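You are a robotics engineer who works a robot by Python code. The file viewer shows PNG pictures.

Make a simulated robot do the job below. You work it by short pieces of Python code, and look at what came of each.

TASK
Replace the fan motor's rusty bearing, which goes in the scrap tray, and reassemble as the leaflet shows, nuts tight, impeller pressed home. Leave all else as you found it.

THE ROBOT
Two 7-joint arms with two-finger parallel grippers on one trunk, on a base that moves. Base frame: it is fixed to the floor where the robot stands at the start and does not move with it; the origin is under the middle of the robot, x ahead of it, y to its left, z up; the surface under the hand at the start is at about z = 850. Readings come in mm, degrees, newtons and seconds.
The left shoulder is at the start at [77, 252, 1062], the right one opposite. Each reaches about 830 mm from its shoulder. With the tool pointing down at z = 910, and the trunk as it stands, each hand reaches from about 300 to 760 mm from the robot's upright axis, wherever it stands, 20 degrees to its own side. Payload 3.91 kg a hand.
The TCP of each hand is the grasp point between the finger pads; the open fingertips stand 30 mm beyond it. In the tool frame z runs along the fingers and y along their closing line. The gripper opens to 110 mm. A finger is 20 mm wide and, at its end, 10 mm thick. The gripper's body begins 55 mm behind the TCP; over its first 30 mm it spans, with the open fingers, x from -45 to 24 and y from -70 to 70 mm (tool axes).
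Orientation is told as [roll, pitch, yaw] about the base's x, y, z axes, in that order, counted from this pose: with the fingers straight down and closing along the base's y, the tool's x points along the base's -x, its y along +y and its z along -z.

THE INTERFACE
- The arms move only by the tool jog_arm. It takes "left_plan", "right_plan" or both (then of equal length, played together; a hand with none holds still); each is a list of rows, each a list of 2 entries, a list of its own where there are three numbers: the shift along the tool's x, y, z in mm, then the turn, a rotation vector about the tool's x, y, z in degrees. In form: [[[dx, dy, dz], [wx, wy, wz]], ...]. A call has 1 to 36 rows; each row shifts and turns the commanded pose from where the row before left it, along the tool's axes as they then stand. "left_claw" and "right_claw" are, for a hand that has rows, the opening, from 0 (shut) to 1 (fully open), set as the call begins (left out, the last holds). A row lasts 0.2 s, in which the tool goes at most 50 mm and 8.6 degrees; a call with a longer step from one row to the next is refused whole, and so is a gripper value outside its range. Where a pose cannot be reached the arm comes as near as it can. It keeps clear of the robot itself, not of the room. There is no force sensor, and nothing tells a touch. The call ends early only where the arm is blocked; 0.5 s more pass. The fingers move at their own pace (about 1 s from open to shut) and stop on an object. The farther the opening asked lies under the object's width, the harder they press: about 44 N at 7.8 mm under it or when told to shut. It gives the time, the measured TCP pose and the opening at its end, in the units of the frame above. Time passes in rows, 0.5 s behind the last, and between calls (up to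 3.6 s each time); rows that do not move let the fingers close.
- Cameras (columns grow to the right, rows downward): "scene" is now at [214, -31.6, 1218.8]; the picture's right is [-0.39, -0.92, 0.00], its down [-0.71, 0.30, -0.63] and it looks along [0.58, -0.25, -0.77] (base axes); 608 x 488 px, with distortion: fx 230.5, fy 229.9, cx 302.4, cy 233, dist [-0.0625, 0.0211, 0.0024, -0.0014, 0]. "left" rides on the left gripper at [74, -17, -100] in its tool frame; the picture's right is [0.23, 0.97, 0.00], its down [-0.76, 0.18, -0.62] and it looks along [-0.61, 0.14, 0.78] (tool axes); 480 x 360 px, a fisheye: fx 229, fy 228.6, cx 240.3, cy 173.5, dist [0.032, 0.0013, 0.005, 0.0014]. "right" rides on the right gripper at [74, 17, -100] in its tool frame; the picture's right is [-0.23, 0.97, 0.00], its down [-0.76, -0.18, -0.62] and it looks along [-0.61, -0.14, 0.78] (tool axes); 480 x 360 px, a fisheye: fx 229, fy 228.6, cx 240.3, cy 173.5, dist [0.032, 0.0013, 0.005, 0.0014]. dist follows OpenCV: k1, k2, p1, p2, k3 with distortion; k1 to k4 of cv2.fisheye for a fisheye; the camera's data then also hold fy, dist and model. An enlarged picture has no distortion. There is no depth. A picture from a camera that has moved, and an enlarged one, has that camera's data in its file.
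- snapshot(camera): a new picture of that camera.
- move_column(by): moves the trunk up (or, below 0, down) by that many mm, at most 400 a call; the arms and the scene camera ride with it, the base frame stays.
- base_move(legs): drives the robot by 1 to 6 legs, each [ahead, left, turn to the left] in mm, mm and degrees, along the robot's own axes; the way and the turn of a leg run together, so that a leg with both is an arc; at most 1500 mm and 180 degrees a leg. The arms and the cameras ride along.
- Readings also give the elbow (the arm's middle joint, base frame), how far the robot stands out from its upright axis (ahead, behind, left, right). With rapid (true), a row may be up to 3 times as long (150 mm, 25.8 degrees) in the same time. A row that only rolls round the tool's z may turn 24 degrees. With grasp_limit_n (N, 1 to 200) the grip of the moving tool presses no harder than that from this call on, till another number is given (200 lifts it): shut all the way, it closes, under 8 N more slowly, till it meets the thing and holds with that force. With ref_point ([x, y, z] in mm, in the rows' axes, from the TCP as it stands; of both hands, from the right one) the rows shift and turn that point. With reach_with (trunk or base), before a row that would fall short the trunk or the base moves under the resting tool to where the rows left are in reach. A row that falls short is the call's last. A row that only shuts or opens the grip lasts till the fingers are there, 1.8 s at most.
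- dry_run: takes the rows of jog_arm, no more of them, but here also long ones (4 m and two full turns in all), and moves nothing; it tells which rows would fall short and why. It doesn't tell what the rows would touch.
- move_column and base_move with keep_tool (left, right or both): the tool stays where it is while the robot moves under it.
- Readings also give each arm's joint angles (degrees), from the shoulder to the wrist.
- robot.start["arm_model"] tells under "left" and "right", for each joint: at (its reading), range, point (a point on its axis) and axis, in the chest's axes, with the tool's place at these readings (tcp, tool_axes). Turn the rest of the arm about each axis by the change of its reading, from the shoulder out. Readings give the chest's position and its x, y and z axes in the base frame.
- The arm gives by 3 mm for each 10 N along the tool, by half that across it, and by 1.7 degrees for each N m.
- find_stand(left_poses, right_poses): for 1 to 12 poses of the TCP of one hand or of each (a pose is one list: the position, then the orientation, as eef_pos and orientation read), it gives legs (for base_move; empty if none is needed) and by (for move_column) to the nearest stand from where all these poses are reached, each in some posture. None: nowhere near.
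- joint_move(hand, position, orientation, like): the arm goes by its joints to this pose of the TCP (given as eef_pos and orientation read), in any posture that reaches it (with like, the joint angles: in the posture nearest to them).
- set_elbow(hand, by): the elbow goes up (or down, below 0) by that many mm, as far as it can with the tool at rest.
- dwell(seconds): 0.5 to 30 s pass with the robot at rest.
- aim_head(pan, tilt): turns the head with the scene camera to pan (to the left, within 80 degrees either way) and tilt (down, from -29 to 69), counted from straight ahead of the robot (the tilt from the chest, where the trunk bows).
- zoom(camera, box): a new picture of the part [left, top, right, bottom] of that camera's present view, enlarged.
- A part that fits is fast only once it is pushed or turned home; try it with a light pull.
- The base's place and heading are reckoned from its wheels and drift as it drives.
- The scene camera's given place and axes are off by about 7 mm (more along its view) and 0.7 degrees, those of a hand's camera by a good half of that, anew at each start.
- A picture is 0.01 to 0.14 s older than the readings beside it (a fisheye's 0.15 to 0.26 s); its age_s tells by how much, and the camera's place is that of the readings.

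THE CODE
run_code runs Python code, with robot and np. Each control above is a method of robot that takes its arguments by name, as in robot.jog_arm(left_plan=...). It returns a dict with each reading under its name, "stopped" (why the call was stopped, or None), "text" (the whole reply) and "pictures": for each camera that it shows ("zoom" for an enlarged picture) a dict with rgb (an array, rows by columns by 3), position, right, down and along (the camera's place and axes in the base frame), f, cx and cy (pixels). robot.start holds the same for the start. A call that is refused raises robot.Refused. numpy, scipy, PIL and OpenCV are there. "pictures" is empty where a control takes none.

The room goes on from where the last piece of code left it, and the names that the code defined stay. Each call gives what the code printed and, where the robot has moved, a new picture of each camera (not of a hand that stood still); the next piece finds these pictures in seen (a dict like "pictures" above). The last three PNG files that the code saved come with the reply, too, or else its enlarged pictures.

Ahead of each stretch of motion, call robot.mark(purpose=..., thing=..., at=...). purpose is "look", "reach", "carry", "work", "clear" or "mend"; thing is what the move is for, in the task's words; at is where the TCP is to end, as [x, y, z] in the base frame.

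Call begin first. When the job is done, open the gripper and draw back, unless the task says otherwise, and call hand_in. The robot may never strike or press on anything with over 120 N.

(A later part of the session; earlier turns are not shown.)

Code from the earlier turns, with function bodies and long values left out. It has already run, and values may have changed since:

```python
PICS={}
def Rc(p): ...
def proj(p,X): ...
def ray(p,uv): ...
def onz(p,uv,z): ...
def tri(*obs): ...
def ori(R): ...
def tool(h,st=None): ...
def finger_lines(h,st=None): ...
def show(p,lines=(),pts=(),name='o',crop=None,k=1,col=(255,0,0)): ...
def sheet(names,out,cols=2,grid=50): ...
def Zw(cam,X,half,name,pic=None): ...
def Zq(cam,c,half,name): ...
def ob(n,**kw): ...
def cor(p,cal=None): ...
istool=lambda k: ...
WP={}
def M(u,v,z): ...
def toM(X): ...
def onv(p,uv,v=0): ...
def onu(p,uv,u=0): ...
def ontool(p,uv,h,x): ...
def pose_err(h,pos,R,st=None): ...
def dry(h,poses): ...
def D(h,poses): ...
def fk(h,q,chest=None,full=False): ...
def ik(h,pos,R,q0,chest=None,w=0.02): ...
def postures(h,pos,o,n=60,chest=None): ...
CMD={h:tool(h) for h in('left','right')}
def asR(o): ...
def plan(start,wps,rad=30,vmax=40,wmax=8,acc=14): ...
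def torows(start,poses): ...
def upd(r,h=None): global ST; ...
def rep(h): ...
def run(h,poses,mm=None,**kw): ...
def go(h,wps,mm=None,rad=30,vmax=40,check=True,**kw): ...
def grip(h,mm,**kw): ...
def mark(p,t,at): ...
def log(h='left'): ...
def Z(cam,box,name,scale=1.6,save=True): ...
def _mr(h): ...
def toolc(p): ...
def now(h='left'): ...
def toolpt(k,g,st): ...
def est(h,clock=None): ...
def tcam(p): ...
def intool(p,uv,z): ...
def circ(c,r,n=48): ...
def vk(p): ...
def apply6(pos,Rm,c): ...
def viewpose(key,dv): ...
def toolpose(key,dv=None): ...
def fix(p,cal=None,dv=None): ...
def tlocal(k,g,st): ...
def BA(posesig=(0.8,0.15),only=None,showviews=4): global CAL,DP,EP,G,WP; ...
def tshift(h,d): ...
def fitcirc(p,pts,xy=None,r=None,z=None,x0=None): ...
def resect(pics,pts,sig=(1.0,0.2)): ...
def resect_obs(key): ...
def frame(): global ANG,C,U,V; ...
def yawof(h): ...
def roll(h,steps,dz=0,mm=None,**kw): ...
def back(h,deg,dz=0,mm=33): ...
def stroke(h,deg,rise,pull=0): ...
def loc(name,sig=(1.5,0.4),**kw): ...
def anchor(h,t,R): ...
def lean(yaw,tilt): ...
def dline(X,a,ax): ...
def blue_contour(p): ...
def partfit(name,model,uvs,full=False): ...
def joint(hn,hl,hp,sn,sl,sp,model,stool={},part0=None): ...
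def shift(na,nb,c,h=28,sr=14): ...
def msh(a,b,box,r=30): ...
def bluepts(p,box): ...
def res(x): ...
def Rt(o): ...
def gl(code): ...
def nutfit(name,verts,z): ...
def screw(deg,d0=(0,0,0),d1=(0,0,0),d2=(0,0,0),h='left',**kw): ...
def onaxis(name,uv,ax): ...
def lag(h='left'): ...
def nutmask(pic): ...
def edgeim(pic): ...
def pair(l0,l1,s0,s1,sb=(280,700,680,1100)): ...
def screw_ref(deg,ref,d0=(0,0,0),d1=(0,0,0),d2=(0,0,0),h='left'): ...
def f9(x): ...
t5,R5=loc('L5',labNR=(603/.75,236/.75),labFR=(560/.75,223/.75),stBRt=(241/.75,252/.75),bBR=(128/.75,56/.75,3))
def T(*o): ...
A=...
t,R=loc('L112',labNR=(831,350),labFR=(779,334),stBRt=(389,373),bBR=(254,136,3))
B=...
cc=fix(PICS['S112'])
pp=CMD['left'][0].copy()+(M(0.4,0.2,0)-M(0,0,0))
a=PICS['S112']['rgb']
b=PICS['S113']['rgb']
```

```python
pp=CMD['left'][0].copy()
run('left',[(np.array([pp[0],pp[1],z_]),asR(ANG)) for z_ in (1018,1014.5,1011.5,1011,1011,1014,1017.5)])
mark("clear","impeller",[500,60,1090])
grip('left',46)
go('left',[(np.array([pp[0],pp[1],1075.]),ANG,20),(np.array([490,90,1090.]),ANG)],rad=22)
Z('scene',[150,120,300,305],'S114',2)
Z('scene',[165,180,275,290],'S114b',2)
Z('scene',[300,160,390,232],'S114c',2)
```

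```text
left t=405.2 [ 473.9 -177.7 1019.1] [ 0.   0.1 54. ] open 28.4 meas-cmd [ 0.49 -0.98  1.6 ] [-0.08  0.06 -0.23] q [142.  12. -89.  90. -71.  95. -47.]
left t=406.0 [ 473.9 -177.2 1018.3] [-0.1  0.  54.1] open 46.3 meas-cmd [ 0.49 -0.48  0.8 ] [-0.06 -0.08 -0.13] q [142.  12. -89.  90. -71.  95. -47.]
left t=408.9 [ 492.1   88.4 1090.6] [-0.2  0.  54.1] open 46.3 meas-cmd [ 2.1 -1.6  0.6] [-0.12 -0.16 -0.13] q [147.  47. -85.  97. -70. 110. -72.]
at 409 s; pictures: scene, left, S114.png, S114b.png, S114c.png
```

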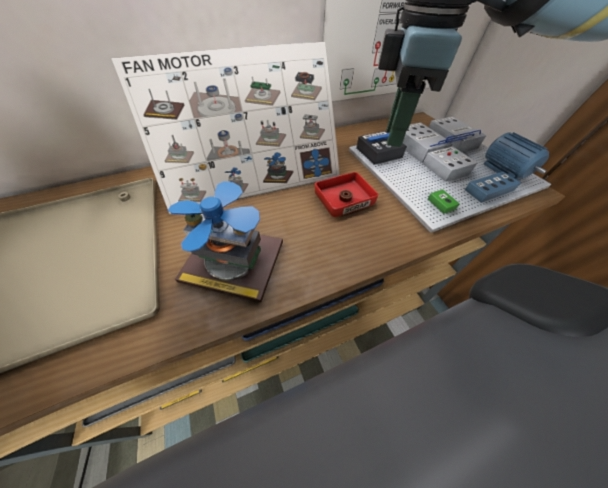

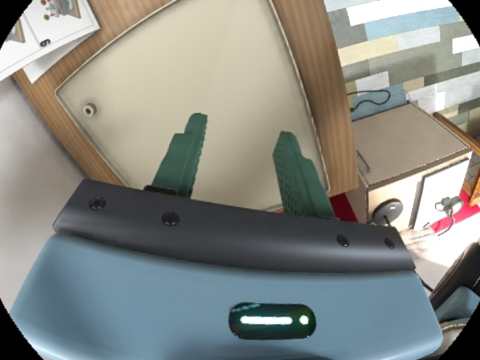

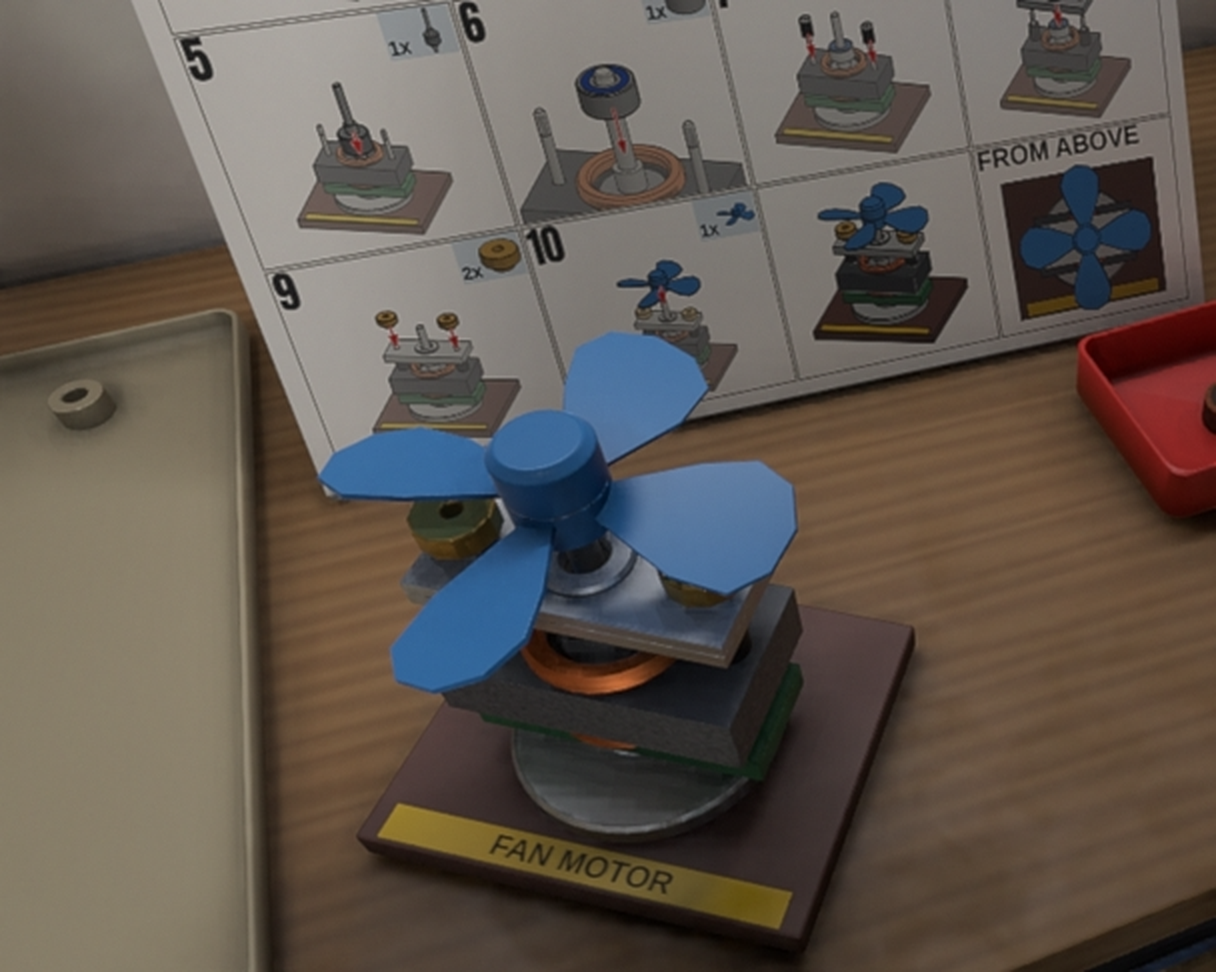

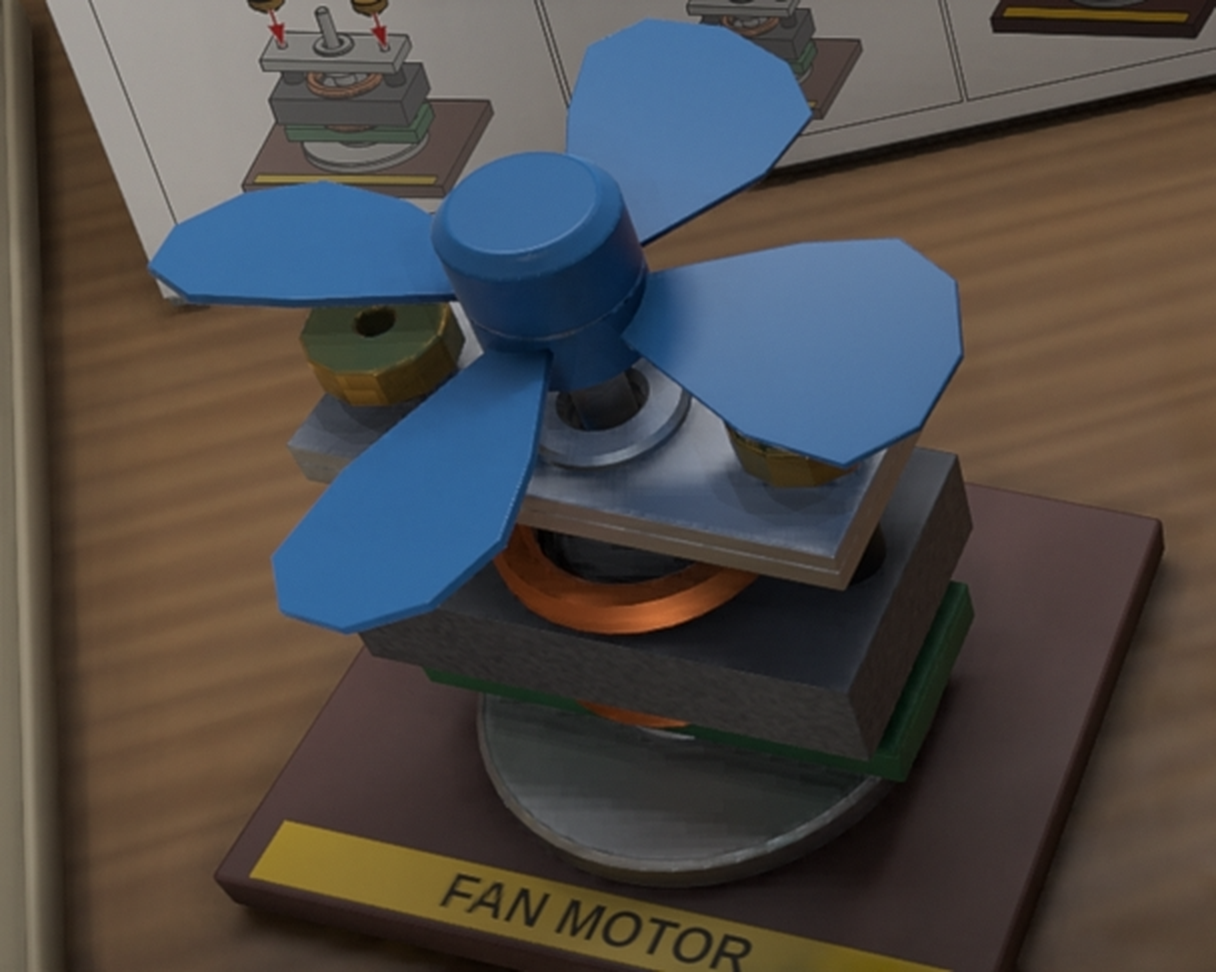

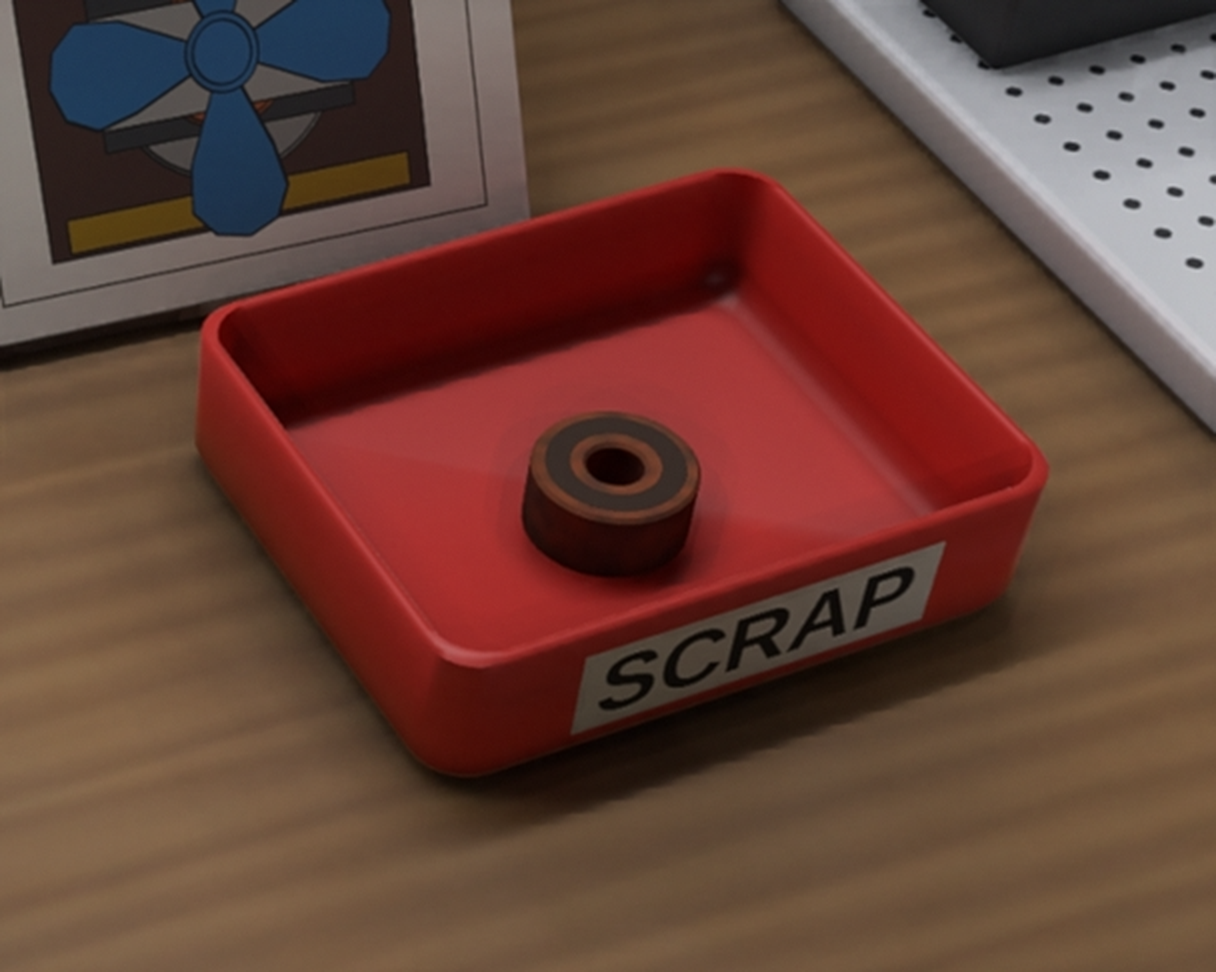

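```python
loc('S114b',labNL=(249,877),labFL=(284,821),stFRt=(850,690),stBRt=(957,454),nutL=(375,321,2))
cc=fix(PICS['S114b'])
obs=[(900,240),(957,284),(963,355),(846,466)]
for a_,o_ in zip(A,obs): print(np.round(proj(cc,a_),1),o_)
print('hub top',onaxis('S114b',np.array([521,203]),WP['hub']), 'orig',onaxis('S3',np.array([376,113]),WP['hub']))
Z('scene',[105,35,345,220],'S115',2.2)
```

```text
scene fit [-1.71  0.76 -0.09  0.02  0.21  0.16] 1.2678596975367025
[897.4 237.6] (900, 240)
[954.7 279.4] (957, 284)
[960.3 350.1] (963, 355)
[841.8 462.3] (846, 466)
hub top (np.float64(1002.65), np.float64(1.9)) orig (np.float64(1003.3), np.float64(0.5))
at 409 s; pictures: S115.png
```

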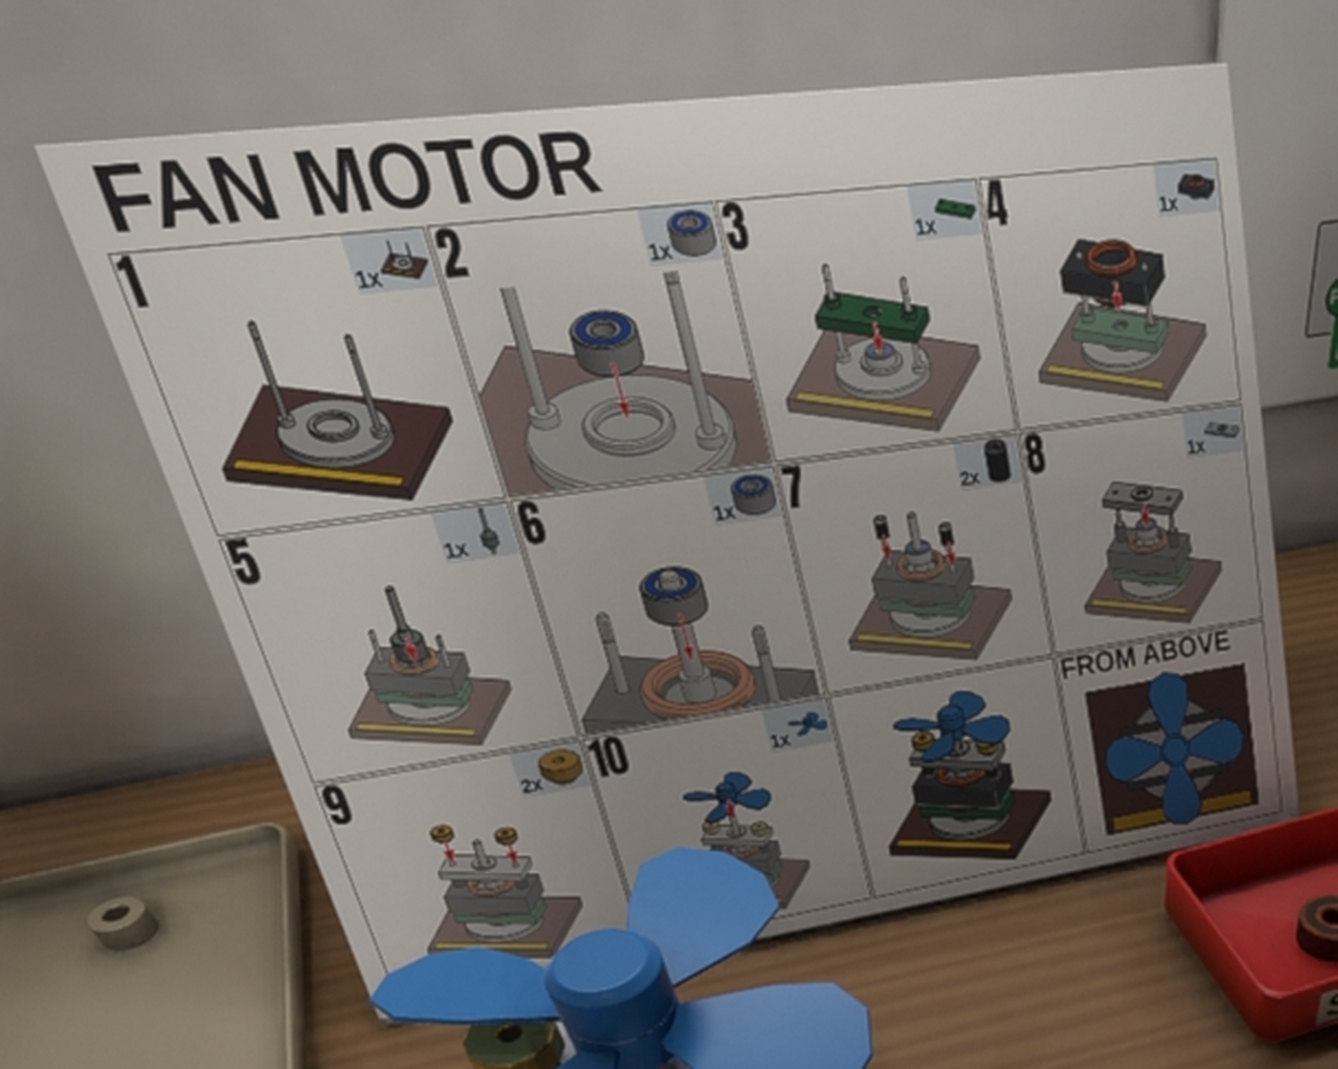

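Request:
hand_in()

```text
Handed in.
```

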